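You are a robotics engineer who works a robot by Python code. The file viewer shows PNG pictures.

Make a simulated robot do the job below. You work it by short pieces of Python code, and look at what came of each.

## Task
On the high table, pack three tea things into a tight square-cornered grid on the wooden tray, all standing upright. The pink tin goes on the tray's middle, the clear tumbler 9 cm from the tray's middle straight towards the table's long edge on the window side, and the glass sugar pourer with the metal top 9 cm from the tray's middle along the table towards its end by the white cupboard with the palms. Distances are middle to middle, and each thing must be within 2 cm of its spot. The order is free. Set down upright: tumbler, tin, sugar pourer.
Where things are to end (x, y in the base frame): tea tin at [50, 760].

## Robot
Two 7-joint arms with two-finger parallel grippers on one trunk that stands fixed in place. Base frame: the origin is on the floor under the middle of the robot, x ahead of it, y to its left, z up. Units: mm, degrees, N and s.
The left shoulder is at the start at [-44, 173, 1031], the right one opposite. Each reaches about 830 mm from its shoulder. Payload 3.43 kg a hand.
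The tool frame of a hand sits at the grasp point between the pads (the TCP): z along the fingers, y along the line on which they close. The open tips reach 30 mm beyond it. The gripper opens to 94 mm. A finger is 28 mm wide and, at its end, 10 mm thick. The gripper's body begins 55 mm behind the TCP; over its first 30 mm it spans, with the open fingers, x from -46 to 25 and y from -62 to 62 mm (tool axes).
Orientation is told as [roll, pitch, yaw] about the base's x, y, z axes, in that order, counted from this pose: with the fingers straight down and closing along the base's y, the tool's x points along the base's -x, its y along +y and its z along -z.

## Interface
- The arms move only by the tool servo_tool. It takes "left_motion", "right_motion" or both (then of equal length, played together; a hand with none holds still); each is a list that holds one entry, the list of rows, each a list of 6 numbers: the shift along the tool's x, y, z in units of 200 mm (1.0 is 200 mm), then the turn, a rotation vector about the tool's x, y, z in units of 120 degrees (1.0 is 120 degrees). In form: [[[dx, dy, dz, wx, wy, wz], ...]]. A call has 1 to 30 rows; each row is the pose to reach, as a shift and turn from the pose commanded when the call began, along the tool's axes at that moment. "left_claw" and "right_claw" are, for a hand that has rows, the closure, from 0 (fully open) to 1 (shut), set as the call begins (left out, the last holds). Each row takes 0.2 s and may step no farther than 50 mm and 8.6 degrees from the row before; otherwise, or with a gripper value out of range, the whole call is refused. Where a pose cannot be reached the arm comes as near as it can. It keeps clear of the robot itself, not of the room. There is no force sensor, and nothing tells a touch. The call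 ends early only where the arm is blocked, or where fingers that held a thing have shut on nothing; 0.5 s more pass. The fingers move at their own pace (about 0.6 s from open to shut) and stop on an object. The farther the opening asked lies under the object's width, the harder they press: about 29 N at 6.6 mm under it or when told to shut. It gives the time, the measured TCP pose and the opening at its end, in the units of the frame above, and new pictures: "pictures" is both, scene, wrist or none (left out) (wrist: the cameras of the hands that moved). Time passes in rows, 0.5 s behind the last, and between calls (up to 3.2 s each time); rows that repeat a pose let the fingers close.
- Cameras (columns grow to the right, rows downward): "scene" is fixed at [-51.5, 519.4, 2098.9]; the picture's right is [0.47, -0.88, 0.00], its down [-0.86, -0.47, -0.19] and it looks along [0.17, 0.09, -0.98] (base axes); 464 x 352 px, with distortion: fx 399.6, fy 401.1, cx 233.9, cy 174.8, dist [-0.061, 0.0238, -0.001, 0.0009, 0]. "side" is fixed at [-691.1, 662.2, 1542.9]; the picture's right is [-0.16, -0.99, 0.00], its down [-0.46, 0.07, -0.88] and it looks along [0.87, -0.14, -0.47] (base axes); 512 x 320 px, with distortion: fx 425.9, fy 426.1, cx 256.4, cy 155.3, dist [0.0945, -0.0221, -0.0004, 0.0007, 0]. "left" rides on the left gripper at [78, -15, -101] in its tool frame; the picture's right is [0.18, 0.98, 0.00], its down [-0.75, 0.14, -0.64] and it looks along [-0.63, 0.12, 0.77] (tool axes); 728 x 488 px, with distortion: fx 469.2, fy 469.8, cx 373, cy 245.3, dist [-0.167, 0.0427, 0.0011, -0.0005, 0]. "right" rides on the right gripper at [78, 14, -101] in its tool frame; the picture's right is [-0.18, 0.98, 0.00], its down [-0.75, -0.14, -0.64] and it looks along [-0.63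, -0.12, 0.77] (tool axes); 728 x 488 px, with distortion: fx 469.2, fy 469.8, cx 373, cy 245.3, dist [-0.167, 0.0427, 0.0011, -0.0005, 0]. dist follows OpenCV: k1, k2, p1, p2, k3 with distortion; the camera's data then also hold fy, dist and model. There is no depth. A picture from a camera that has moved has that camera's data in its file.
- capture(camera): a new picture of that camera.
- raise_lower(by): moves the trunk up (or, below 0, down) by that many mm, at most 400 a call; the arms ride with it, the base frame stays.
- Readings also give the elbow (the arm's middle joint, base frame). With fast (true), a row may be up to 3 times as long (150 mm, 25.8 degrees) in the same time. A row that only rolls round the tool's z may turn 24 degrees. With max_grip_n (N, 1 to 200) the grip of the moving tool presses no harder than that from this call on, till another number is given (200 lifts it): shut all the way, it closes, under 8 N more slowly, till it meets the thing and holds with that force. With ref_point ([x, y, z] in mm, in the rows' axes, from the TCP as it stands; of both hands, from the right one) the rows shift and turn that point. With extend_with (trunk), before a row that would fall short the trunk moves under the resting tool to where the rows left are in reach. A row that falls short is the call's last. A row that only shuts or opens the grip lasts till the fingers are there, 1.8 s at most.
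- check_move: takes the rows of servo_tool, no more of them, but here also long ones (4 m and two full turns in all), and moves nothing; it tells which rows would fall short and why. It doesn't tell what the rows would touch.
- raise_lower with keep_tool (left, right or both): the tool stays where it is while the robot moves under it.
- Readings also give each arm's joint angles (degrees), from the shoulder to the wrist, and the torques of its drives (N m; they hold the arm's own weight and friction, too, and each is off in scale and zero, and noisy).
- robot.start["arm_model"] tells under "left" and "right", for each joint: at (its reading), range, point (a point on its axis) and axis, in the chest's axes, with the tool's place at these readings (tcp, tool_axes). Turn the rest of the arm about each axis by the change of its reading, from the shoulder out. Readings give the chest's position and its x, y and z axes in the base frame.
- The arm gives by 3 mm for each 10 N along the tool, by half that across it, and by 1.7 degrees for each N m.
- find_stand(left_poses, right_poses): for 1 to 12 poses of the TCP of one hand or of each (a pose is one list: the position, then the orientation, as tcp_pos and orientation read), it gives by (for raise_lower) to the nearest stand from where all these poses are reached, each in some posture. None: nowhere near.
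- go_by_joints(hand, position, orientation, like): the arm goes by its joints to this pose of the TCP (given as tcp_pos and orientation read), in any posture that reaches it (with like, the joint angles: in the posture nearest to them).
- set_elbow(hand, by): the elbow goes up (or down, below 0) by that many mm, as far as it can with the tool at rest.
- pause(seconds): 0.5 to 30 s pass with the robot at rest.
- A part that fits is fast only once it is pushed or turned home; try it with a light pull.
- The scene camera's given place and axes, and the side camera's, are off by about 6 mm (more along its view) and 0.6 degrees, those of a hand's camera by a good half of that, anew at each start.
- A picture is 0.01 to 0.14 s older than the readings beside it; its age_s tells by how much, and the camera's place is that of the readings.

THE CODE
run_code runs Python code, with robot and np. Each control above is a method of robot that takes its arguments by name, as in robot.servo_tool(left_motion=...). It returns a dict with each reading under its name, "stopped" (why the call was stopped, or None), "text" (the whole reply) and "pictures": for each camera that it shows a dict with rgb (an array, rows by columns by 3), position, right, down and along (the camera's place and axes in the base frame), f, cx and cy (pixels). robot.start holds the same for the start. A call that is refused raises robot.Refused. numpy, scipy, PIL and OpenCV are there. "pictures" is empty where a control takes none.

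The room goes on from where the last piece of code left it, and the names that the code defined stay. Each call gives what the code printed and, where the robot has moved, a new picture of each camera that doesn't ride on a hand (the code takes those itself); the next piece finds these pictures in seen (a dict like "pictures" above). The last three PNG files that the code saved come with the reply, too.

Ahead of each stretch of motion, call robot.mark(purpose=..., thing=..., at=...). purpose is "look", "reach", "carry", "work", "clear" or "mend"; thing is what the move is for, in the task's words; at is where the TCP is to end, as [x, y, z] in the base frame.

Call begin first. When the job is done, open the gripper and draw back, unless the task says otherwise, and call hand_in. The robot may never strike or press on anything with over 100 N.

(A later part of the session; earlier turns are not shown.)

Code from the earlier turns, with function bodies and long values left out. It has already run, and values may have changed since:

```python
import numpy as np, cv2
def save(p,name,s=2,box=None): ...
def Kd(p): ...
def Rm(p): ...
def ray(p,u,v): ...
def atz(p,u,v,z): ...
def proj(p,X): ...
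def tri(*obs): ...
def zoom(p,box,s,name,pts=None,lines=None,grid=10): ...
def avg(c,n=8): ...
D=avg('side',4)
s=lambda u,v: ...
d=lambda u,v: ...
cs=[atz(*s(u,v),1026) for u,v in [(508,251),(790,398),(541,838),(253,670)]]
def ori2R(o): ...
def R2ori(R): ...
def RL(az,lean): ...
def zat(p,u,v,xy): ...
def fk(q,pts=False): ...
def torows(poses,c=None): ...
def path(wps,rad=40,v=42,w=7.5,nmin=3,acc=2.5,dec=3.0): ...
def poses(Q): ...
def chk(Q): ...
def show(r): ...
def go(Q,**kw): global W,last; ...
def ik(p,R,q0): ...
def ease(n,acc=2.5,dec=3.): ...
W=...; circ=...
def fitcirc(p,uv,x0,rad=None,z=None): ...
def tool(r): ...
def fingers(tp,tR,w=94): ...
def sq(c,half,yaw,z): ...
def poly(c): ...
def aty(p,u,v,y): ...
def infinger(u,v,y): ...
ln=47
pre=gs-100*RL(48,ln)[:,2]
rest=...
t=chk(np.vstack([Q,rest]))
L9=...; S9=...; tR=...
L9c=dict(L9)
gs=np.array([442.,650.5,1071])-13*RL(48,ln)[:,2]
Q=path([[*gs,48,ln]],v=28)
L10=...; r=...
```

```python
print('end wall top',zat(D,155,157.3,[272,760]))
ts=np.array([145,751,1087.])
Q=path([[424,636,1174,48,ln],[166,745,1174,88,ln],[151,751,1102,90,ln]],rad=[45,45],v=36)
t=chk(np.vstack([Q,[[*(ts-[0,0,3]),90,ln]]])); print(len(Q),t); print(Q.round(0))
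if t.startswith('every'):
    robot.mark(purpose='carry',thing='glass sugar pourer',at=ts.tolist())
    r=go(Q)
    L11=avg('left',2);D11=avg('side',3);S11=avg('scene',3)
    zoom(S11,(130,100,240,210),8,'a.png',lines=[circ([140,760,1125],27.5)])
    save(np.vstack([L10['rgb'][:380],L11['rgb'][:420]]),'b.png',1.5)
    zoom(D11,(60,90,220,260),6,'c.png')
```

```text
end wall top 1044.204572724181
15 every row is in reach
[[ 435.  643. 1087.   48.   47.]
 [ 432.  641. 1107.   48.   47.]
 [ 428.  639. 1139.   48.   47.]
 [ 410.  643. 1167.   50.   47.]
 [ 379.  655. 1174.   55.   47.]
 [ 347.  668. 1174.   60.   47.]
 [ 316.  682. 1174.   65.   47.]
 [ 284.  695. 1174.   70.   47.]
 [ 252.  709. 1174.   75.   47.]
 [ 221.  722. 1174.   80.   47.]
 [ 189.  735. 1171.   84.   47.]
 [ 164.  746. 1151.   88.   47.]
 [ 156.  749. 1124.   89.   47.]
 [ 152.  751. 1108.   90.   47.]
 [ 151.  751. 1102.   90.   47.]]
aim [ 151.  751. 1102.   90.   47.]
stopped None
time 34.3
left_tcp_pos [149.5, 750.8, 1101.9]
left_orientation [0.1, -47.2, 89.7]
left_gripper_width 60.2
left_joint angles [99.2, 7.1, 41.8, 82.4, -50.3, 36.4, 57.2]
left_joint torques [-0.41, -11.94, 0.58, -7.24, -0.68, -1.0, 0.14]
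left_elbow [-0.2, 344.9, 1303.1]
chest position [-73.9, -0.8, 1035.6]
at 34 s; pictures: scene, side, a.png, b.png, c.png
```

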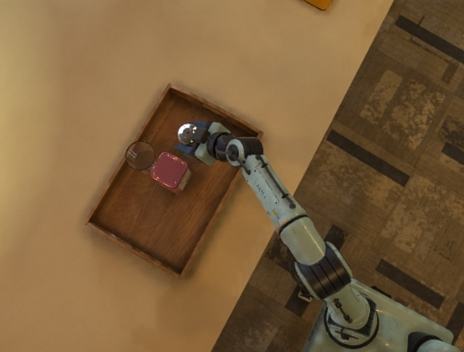

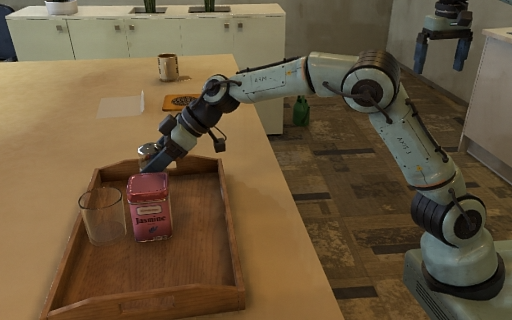

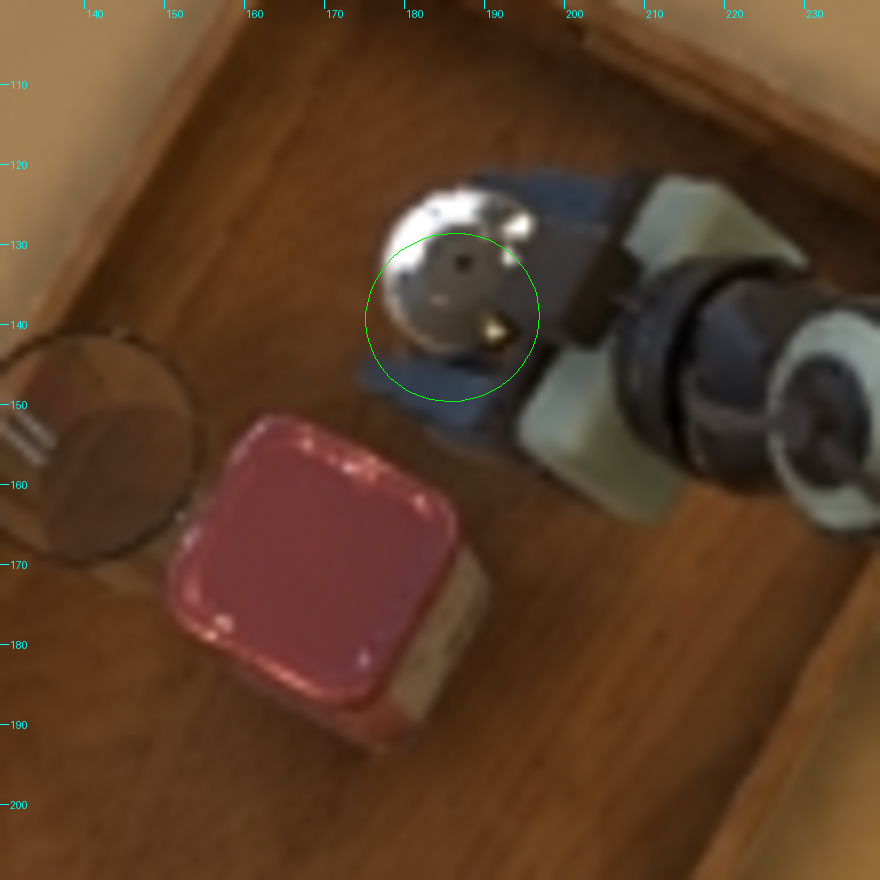

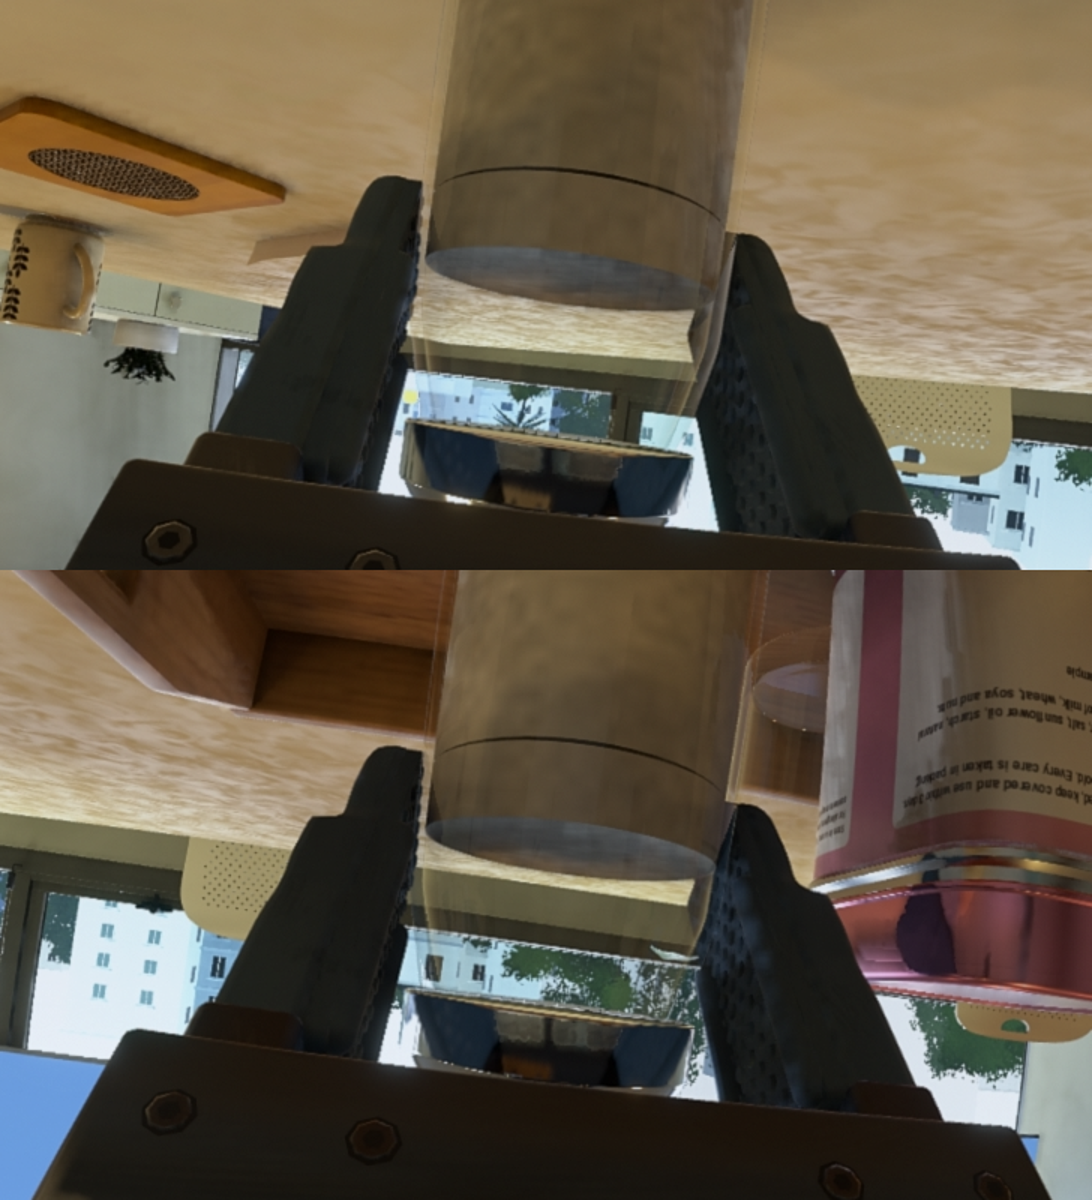

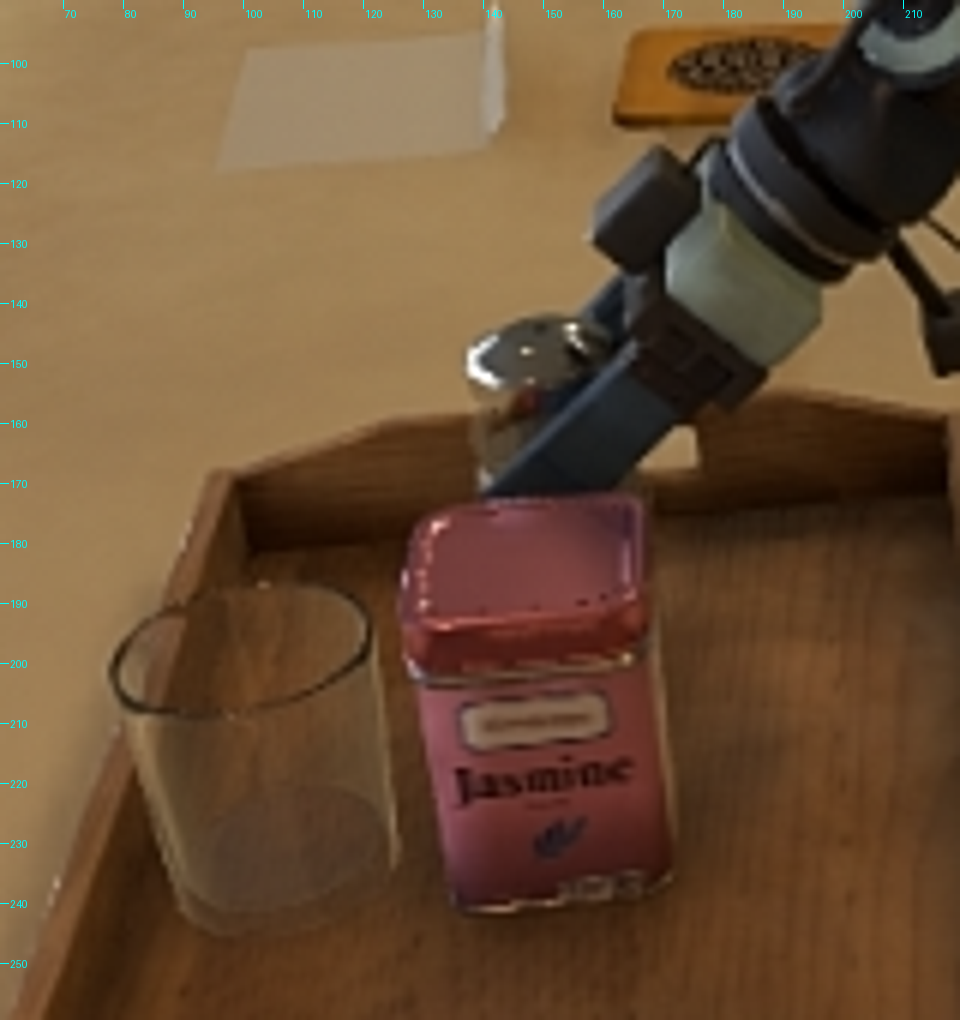

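```python
print('tin +x face',atz(S11,176,155.6,1107),'finger outer',atz(S11,183,152,1105),'hole',atz(S11,187.4,132.2,1136))
r=go(path([[145,751,1087,90,ln]],nmin=4,v=10))
L12=avg('left',2);S12=avg('scene',3)
zoom(S12,(130,100,240,210),8,'a.png',lines=[circ([140,760,1110],27.5)])
save(np.vstack([L11['rgb'][:380],L12['rgb'][:420]]),'b.png',1)
```

```text
tin +x face [  93.52181287  765.61754259 1107.        ] finger outer [ 110.55400383  754.96820757 1105.        ] hole [ 155.09318271  763.21706014 1136.        ]
aim [ 145.  751. 1087.   90.   47.]
stopped None
time 35.6
left_tcp_pos [143.5, 750.7, 1089.3]
left_orientation [0.0, -47.2, 89.8]
left_gripper_width 60.2
left_joint angles [99.2, 7.2, 40.4, 84.9, -51.9, 33.5, 59.2]
left_joint torques [0.49, -11.64, 0.33, -6.25, -0.52, -0.55, 0.09]
left_elbow [-0.6, 348.0, 1299.4]
chest position [-74.0, -1.0, 1035.6]
at 36 s; pictures: scene, side, a.png, b.png
```

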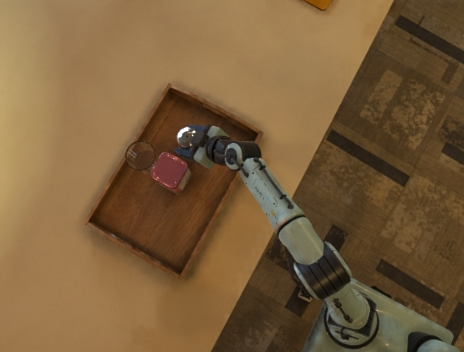

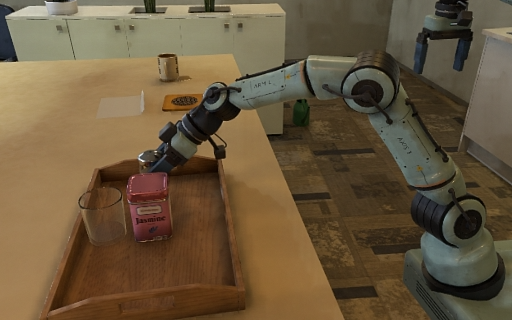

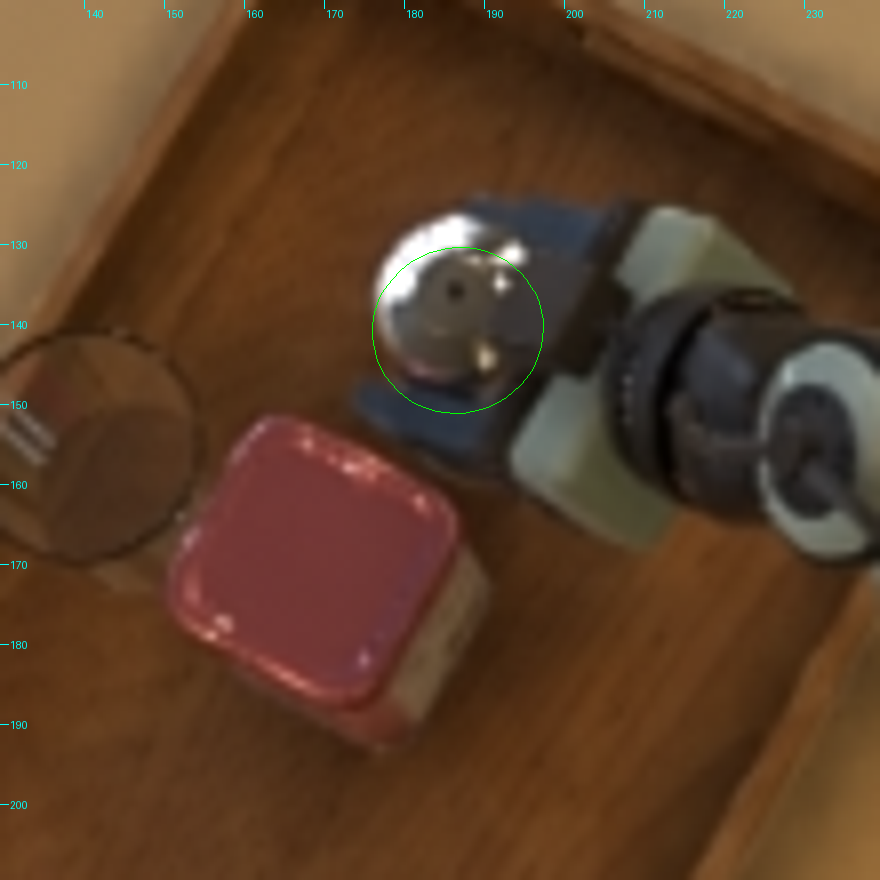

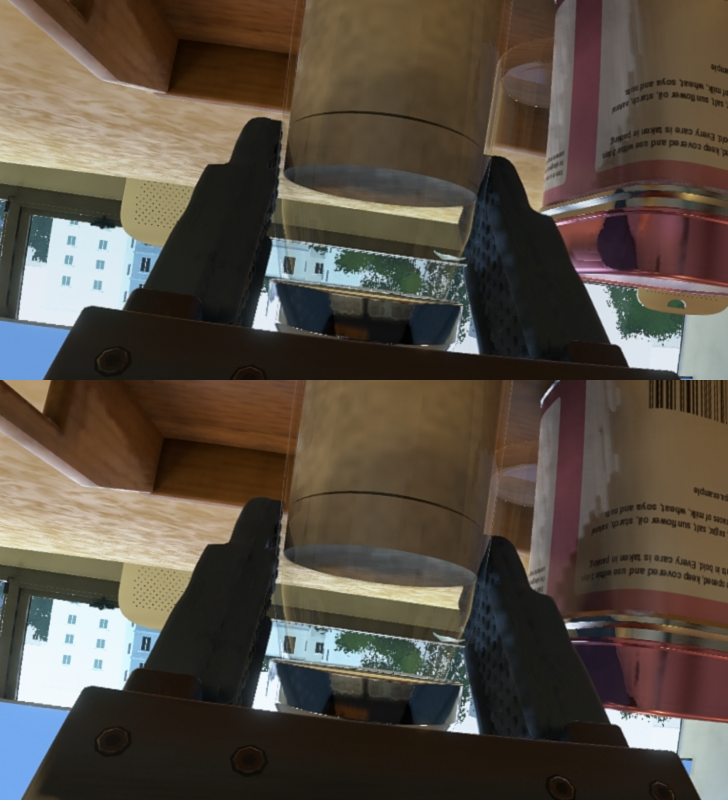

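```python
Q=path([[145,690,1162,90,ln]],v=26,dec=1.5)
end=[150,585,1230,85,35]
t=chk(np.vstack([Q,[end]])); print(t)
if t.startswith('every'):
    robot.mark(purpose='clear',thing='glass sugar pourer',at=end[:3])
    r=go(np.array([W]),left_claw=1-70/94)
    if r['left_gripper_width']>66:
        r=go(Q)
        if not r['stopped']: r=go(path([end],acc=1.5),left_claw=0)
        L13=avg('left',2);S13=avg('scene',4);D13=avg('side',3)
        zoom(S13,(75,70,285,290),5,'a.png',lines=[circ([140,760,1110],27.5),circ([50,850,1082],40),sq([50,760],38.5,0,1107),poly(cs)])
        save(L13['rgb'][::-1,::-1].copy(),'b.png',1.5)
        zoom(D13,(50,110,250,280),6,'c.png')
```

```text
every row is in reach
aim [ 145.  751. 1087.   90.   47.]
stopped None
time 36.2
left_tcp_pos [142.3, 751.3, 1087.4]
left_orientation [0.0, -47.3, 89.9]
left_gripper_width 70.3
left_joint angles [99.4, 7.1, 40.3, 85.2, -51.9, 33.2, 59.4]
left_joint torques [-0.11, -10.49, 0.57, -5.54, -0.37, -0.6, 0.15]
left_elbow [-1.4, 346.2, 1300.6]
chest position [-74.2, -1.2, 1035.6]
aim [ 145.  690. 1162.   90.   47.]
stopped None
time 37.9
left_tcp_pos [142.2, 689.8, 1161.0]
left_orientation [0.0, -47.3, 89.9]
left_gripper_width 70.3
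left_joint angles [100.0, -8.6, 35.6, 89.5, -28.9, 36.2, 43.5]
left_joint torques [-0.92, -7.96, -0.68, -6.23, -0.18, -0.61, 0.04]
left_elbow [13.7, 267.8, 1332.2]
chest position [-74.1, -1.2, 1035.6]
aim [ 150.  585. 1230.   85.   35.]
stopped None
time 39.6
left_tcp_pos [147.6, 585.8, 1230.4]
left_orientation [0.1, -35.2, 85.3]
left_gripper_width 94.0
left_joint angles [90.0, -20.7, 24.9, 85.2, -7.3, 59.8, 24.0]
left_joint torques [-1.02, -6.01, -1.03, -5.92, -0.1, -0.62, 0.05]
left_elbow [7.3, 201.6, 1350.6]
chest position [-74.2, -1.2, 1035.6]
at 40 s; pictures: scene, side, a.png, b.png, c.png
```

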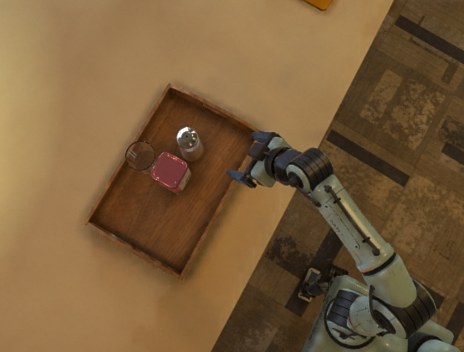

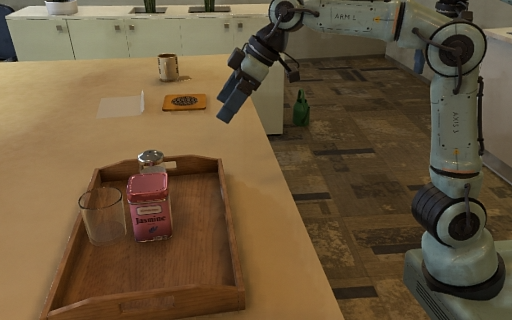

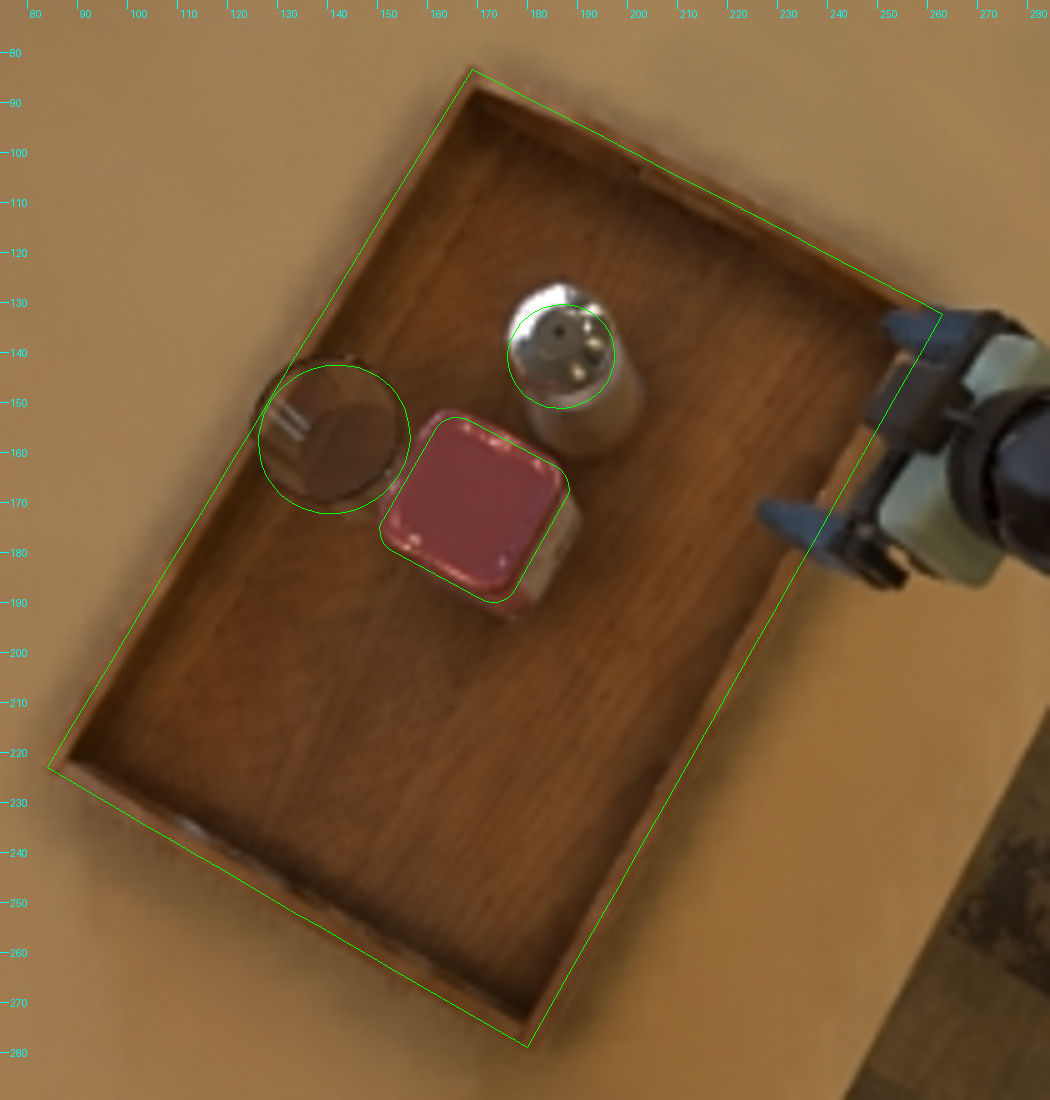

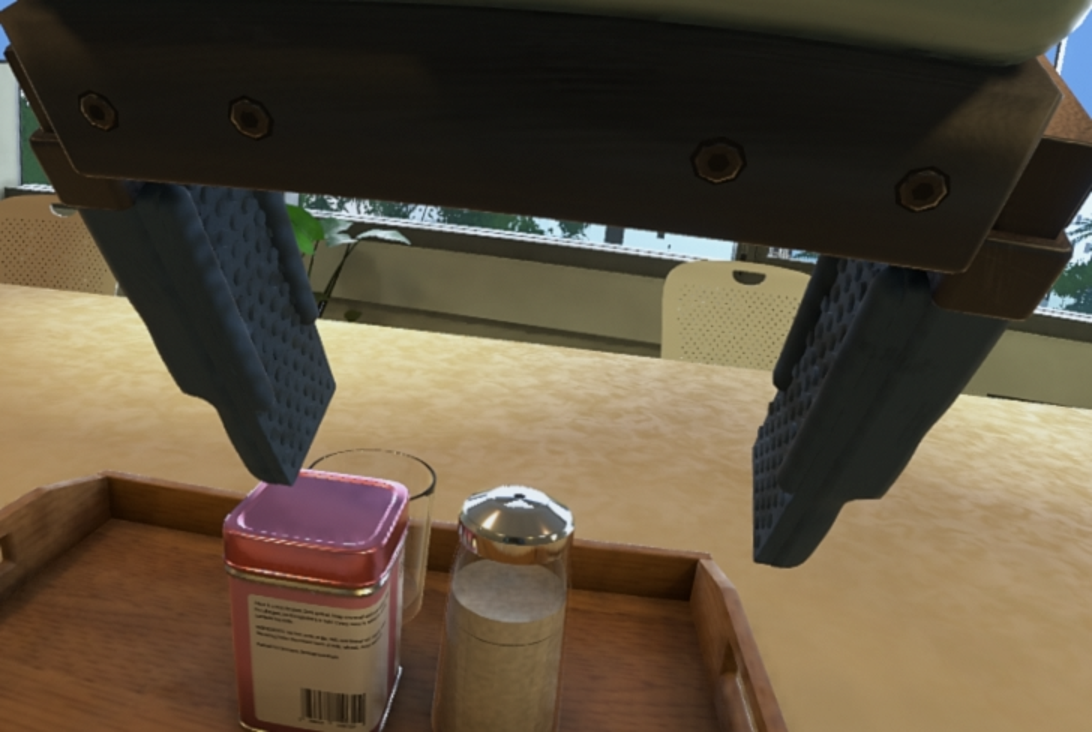

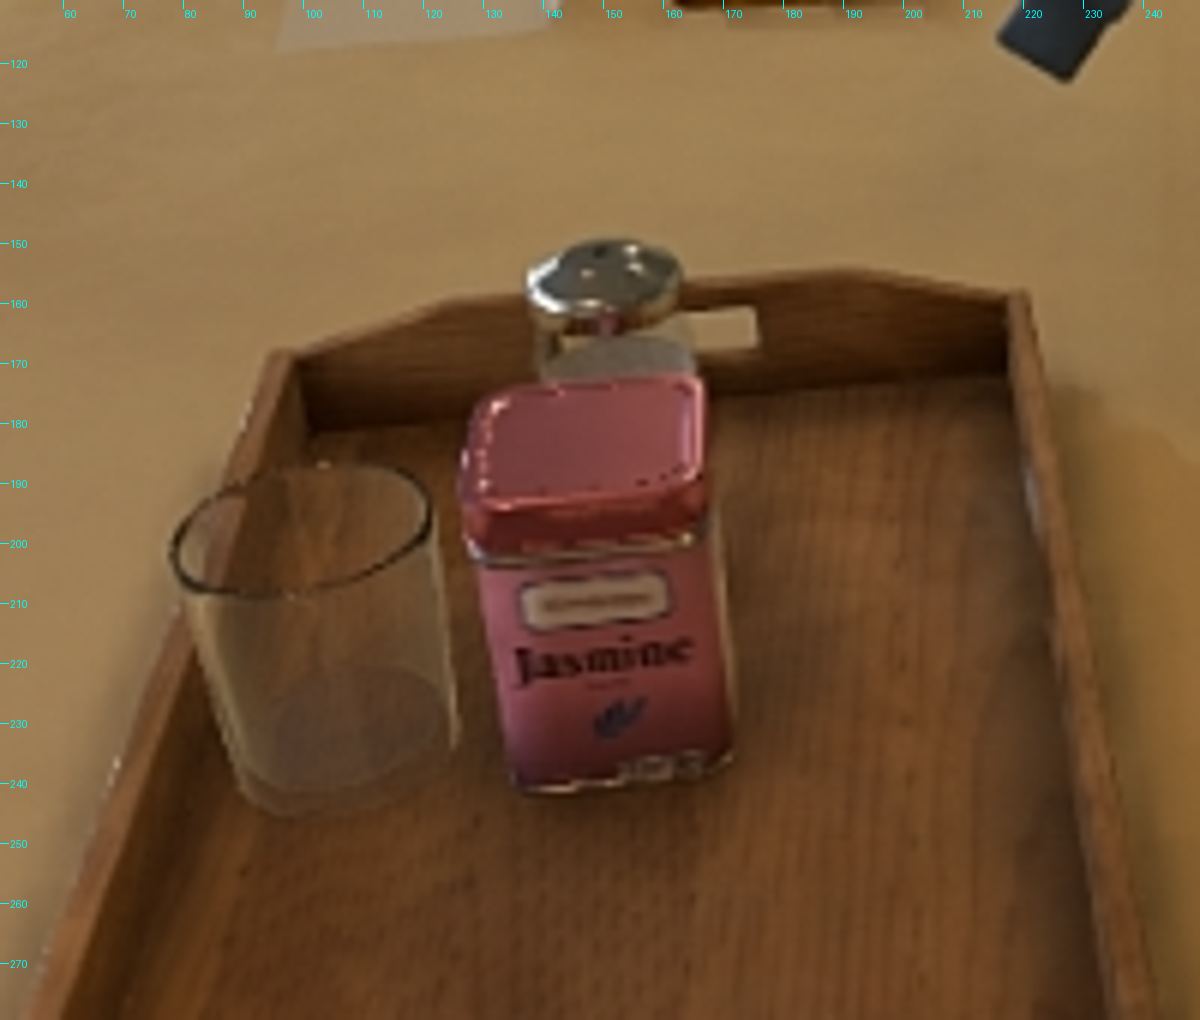

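```python
m=np.mean(cs,0)
for n,a,b in [('tin',(168.4,169.3),(147,182.5)),('tumbler',(139.4,155.3),(99.3,197.7)),('sugar',(186.4,135.8),(149.7,151.2))]:
    X,e=tri((S13,*a),(D13,*b)); print(n,X,e,'from tray middle',(X-m)[:2].round(1))
```

```text
tin [  53.8  764.  1103.1] [1.8, 1.8] from tray middle [1.9 4. ]
tumbler [  52.6  856.5 1078.4] [1.9, 1.9] from tray middle [ 0.7 96.5]
sugar [ 148.1  762.1 1124.1] [1.6, 1.6] from tray middle [96.2  2.1]
at 40 s; pictures: none, as the robot has not moved
```

Request:
hand_in()

```text
Handed in.
```

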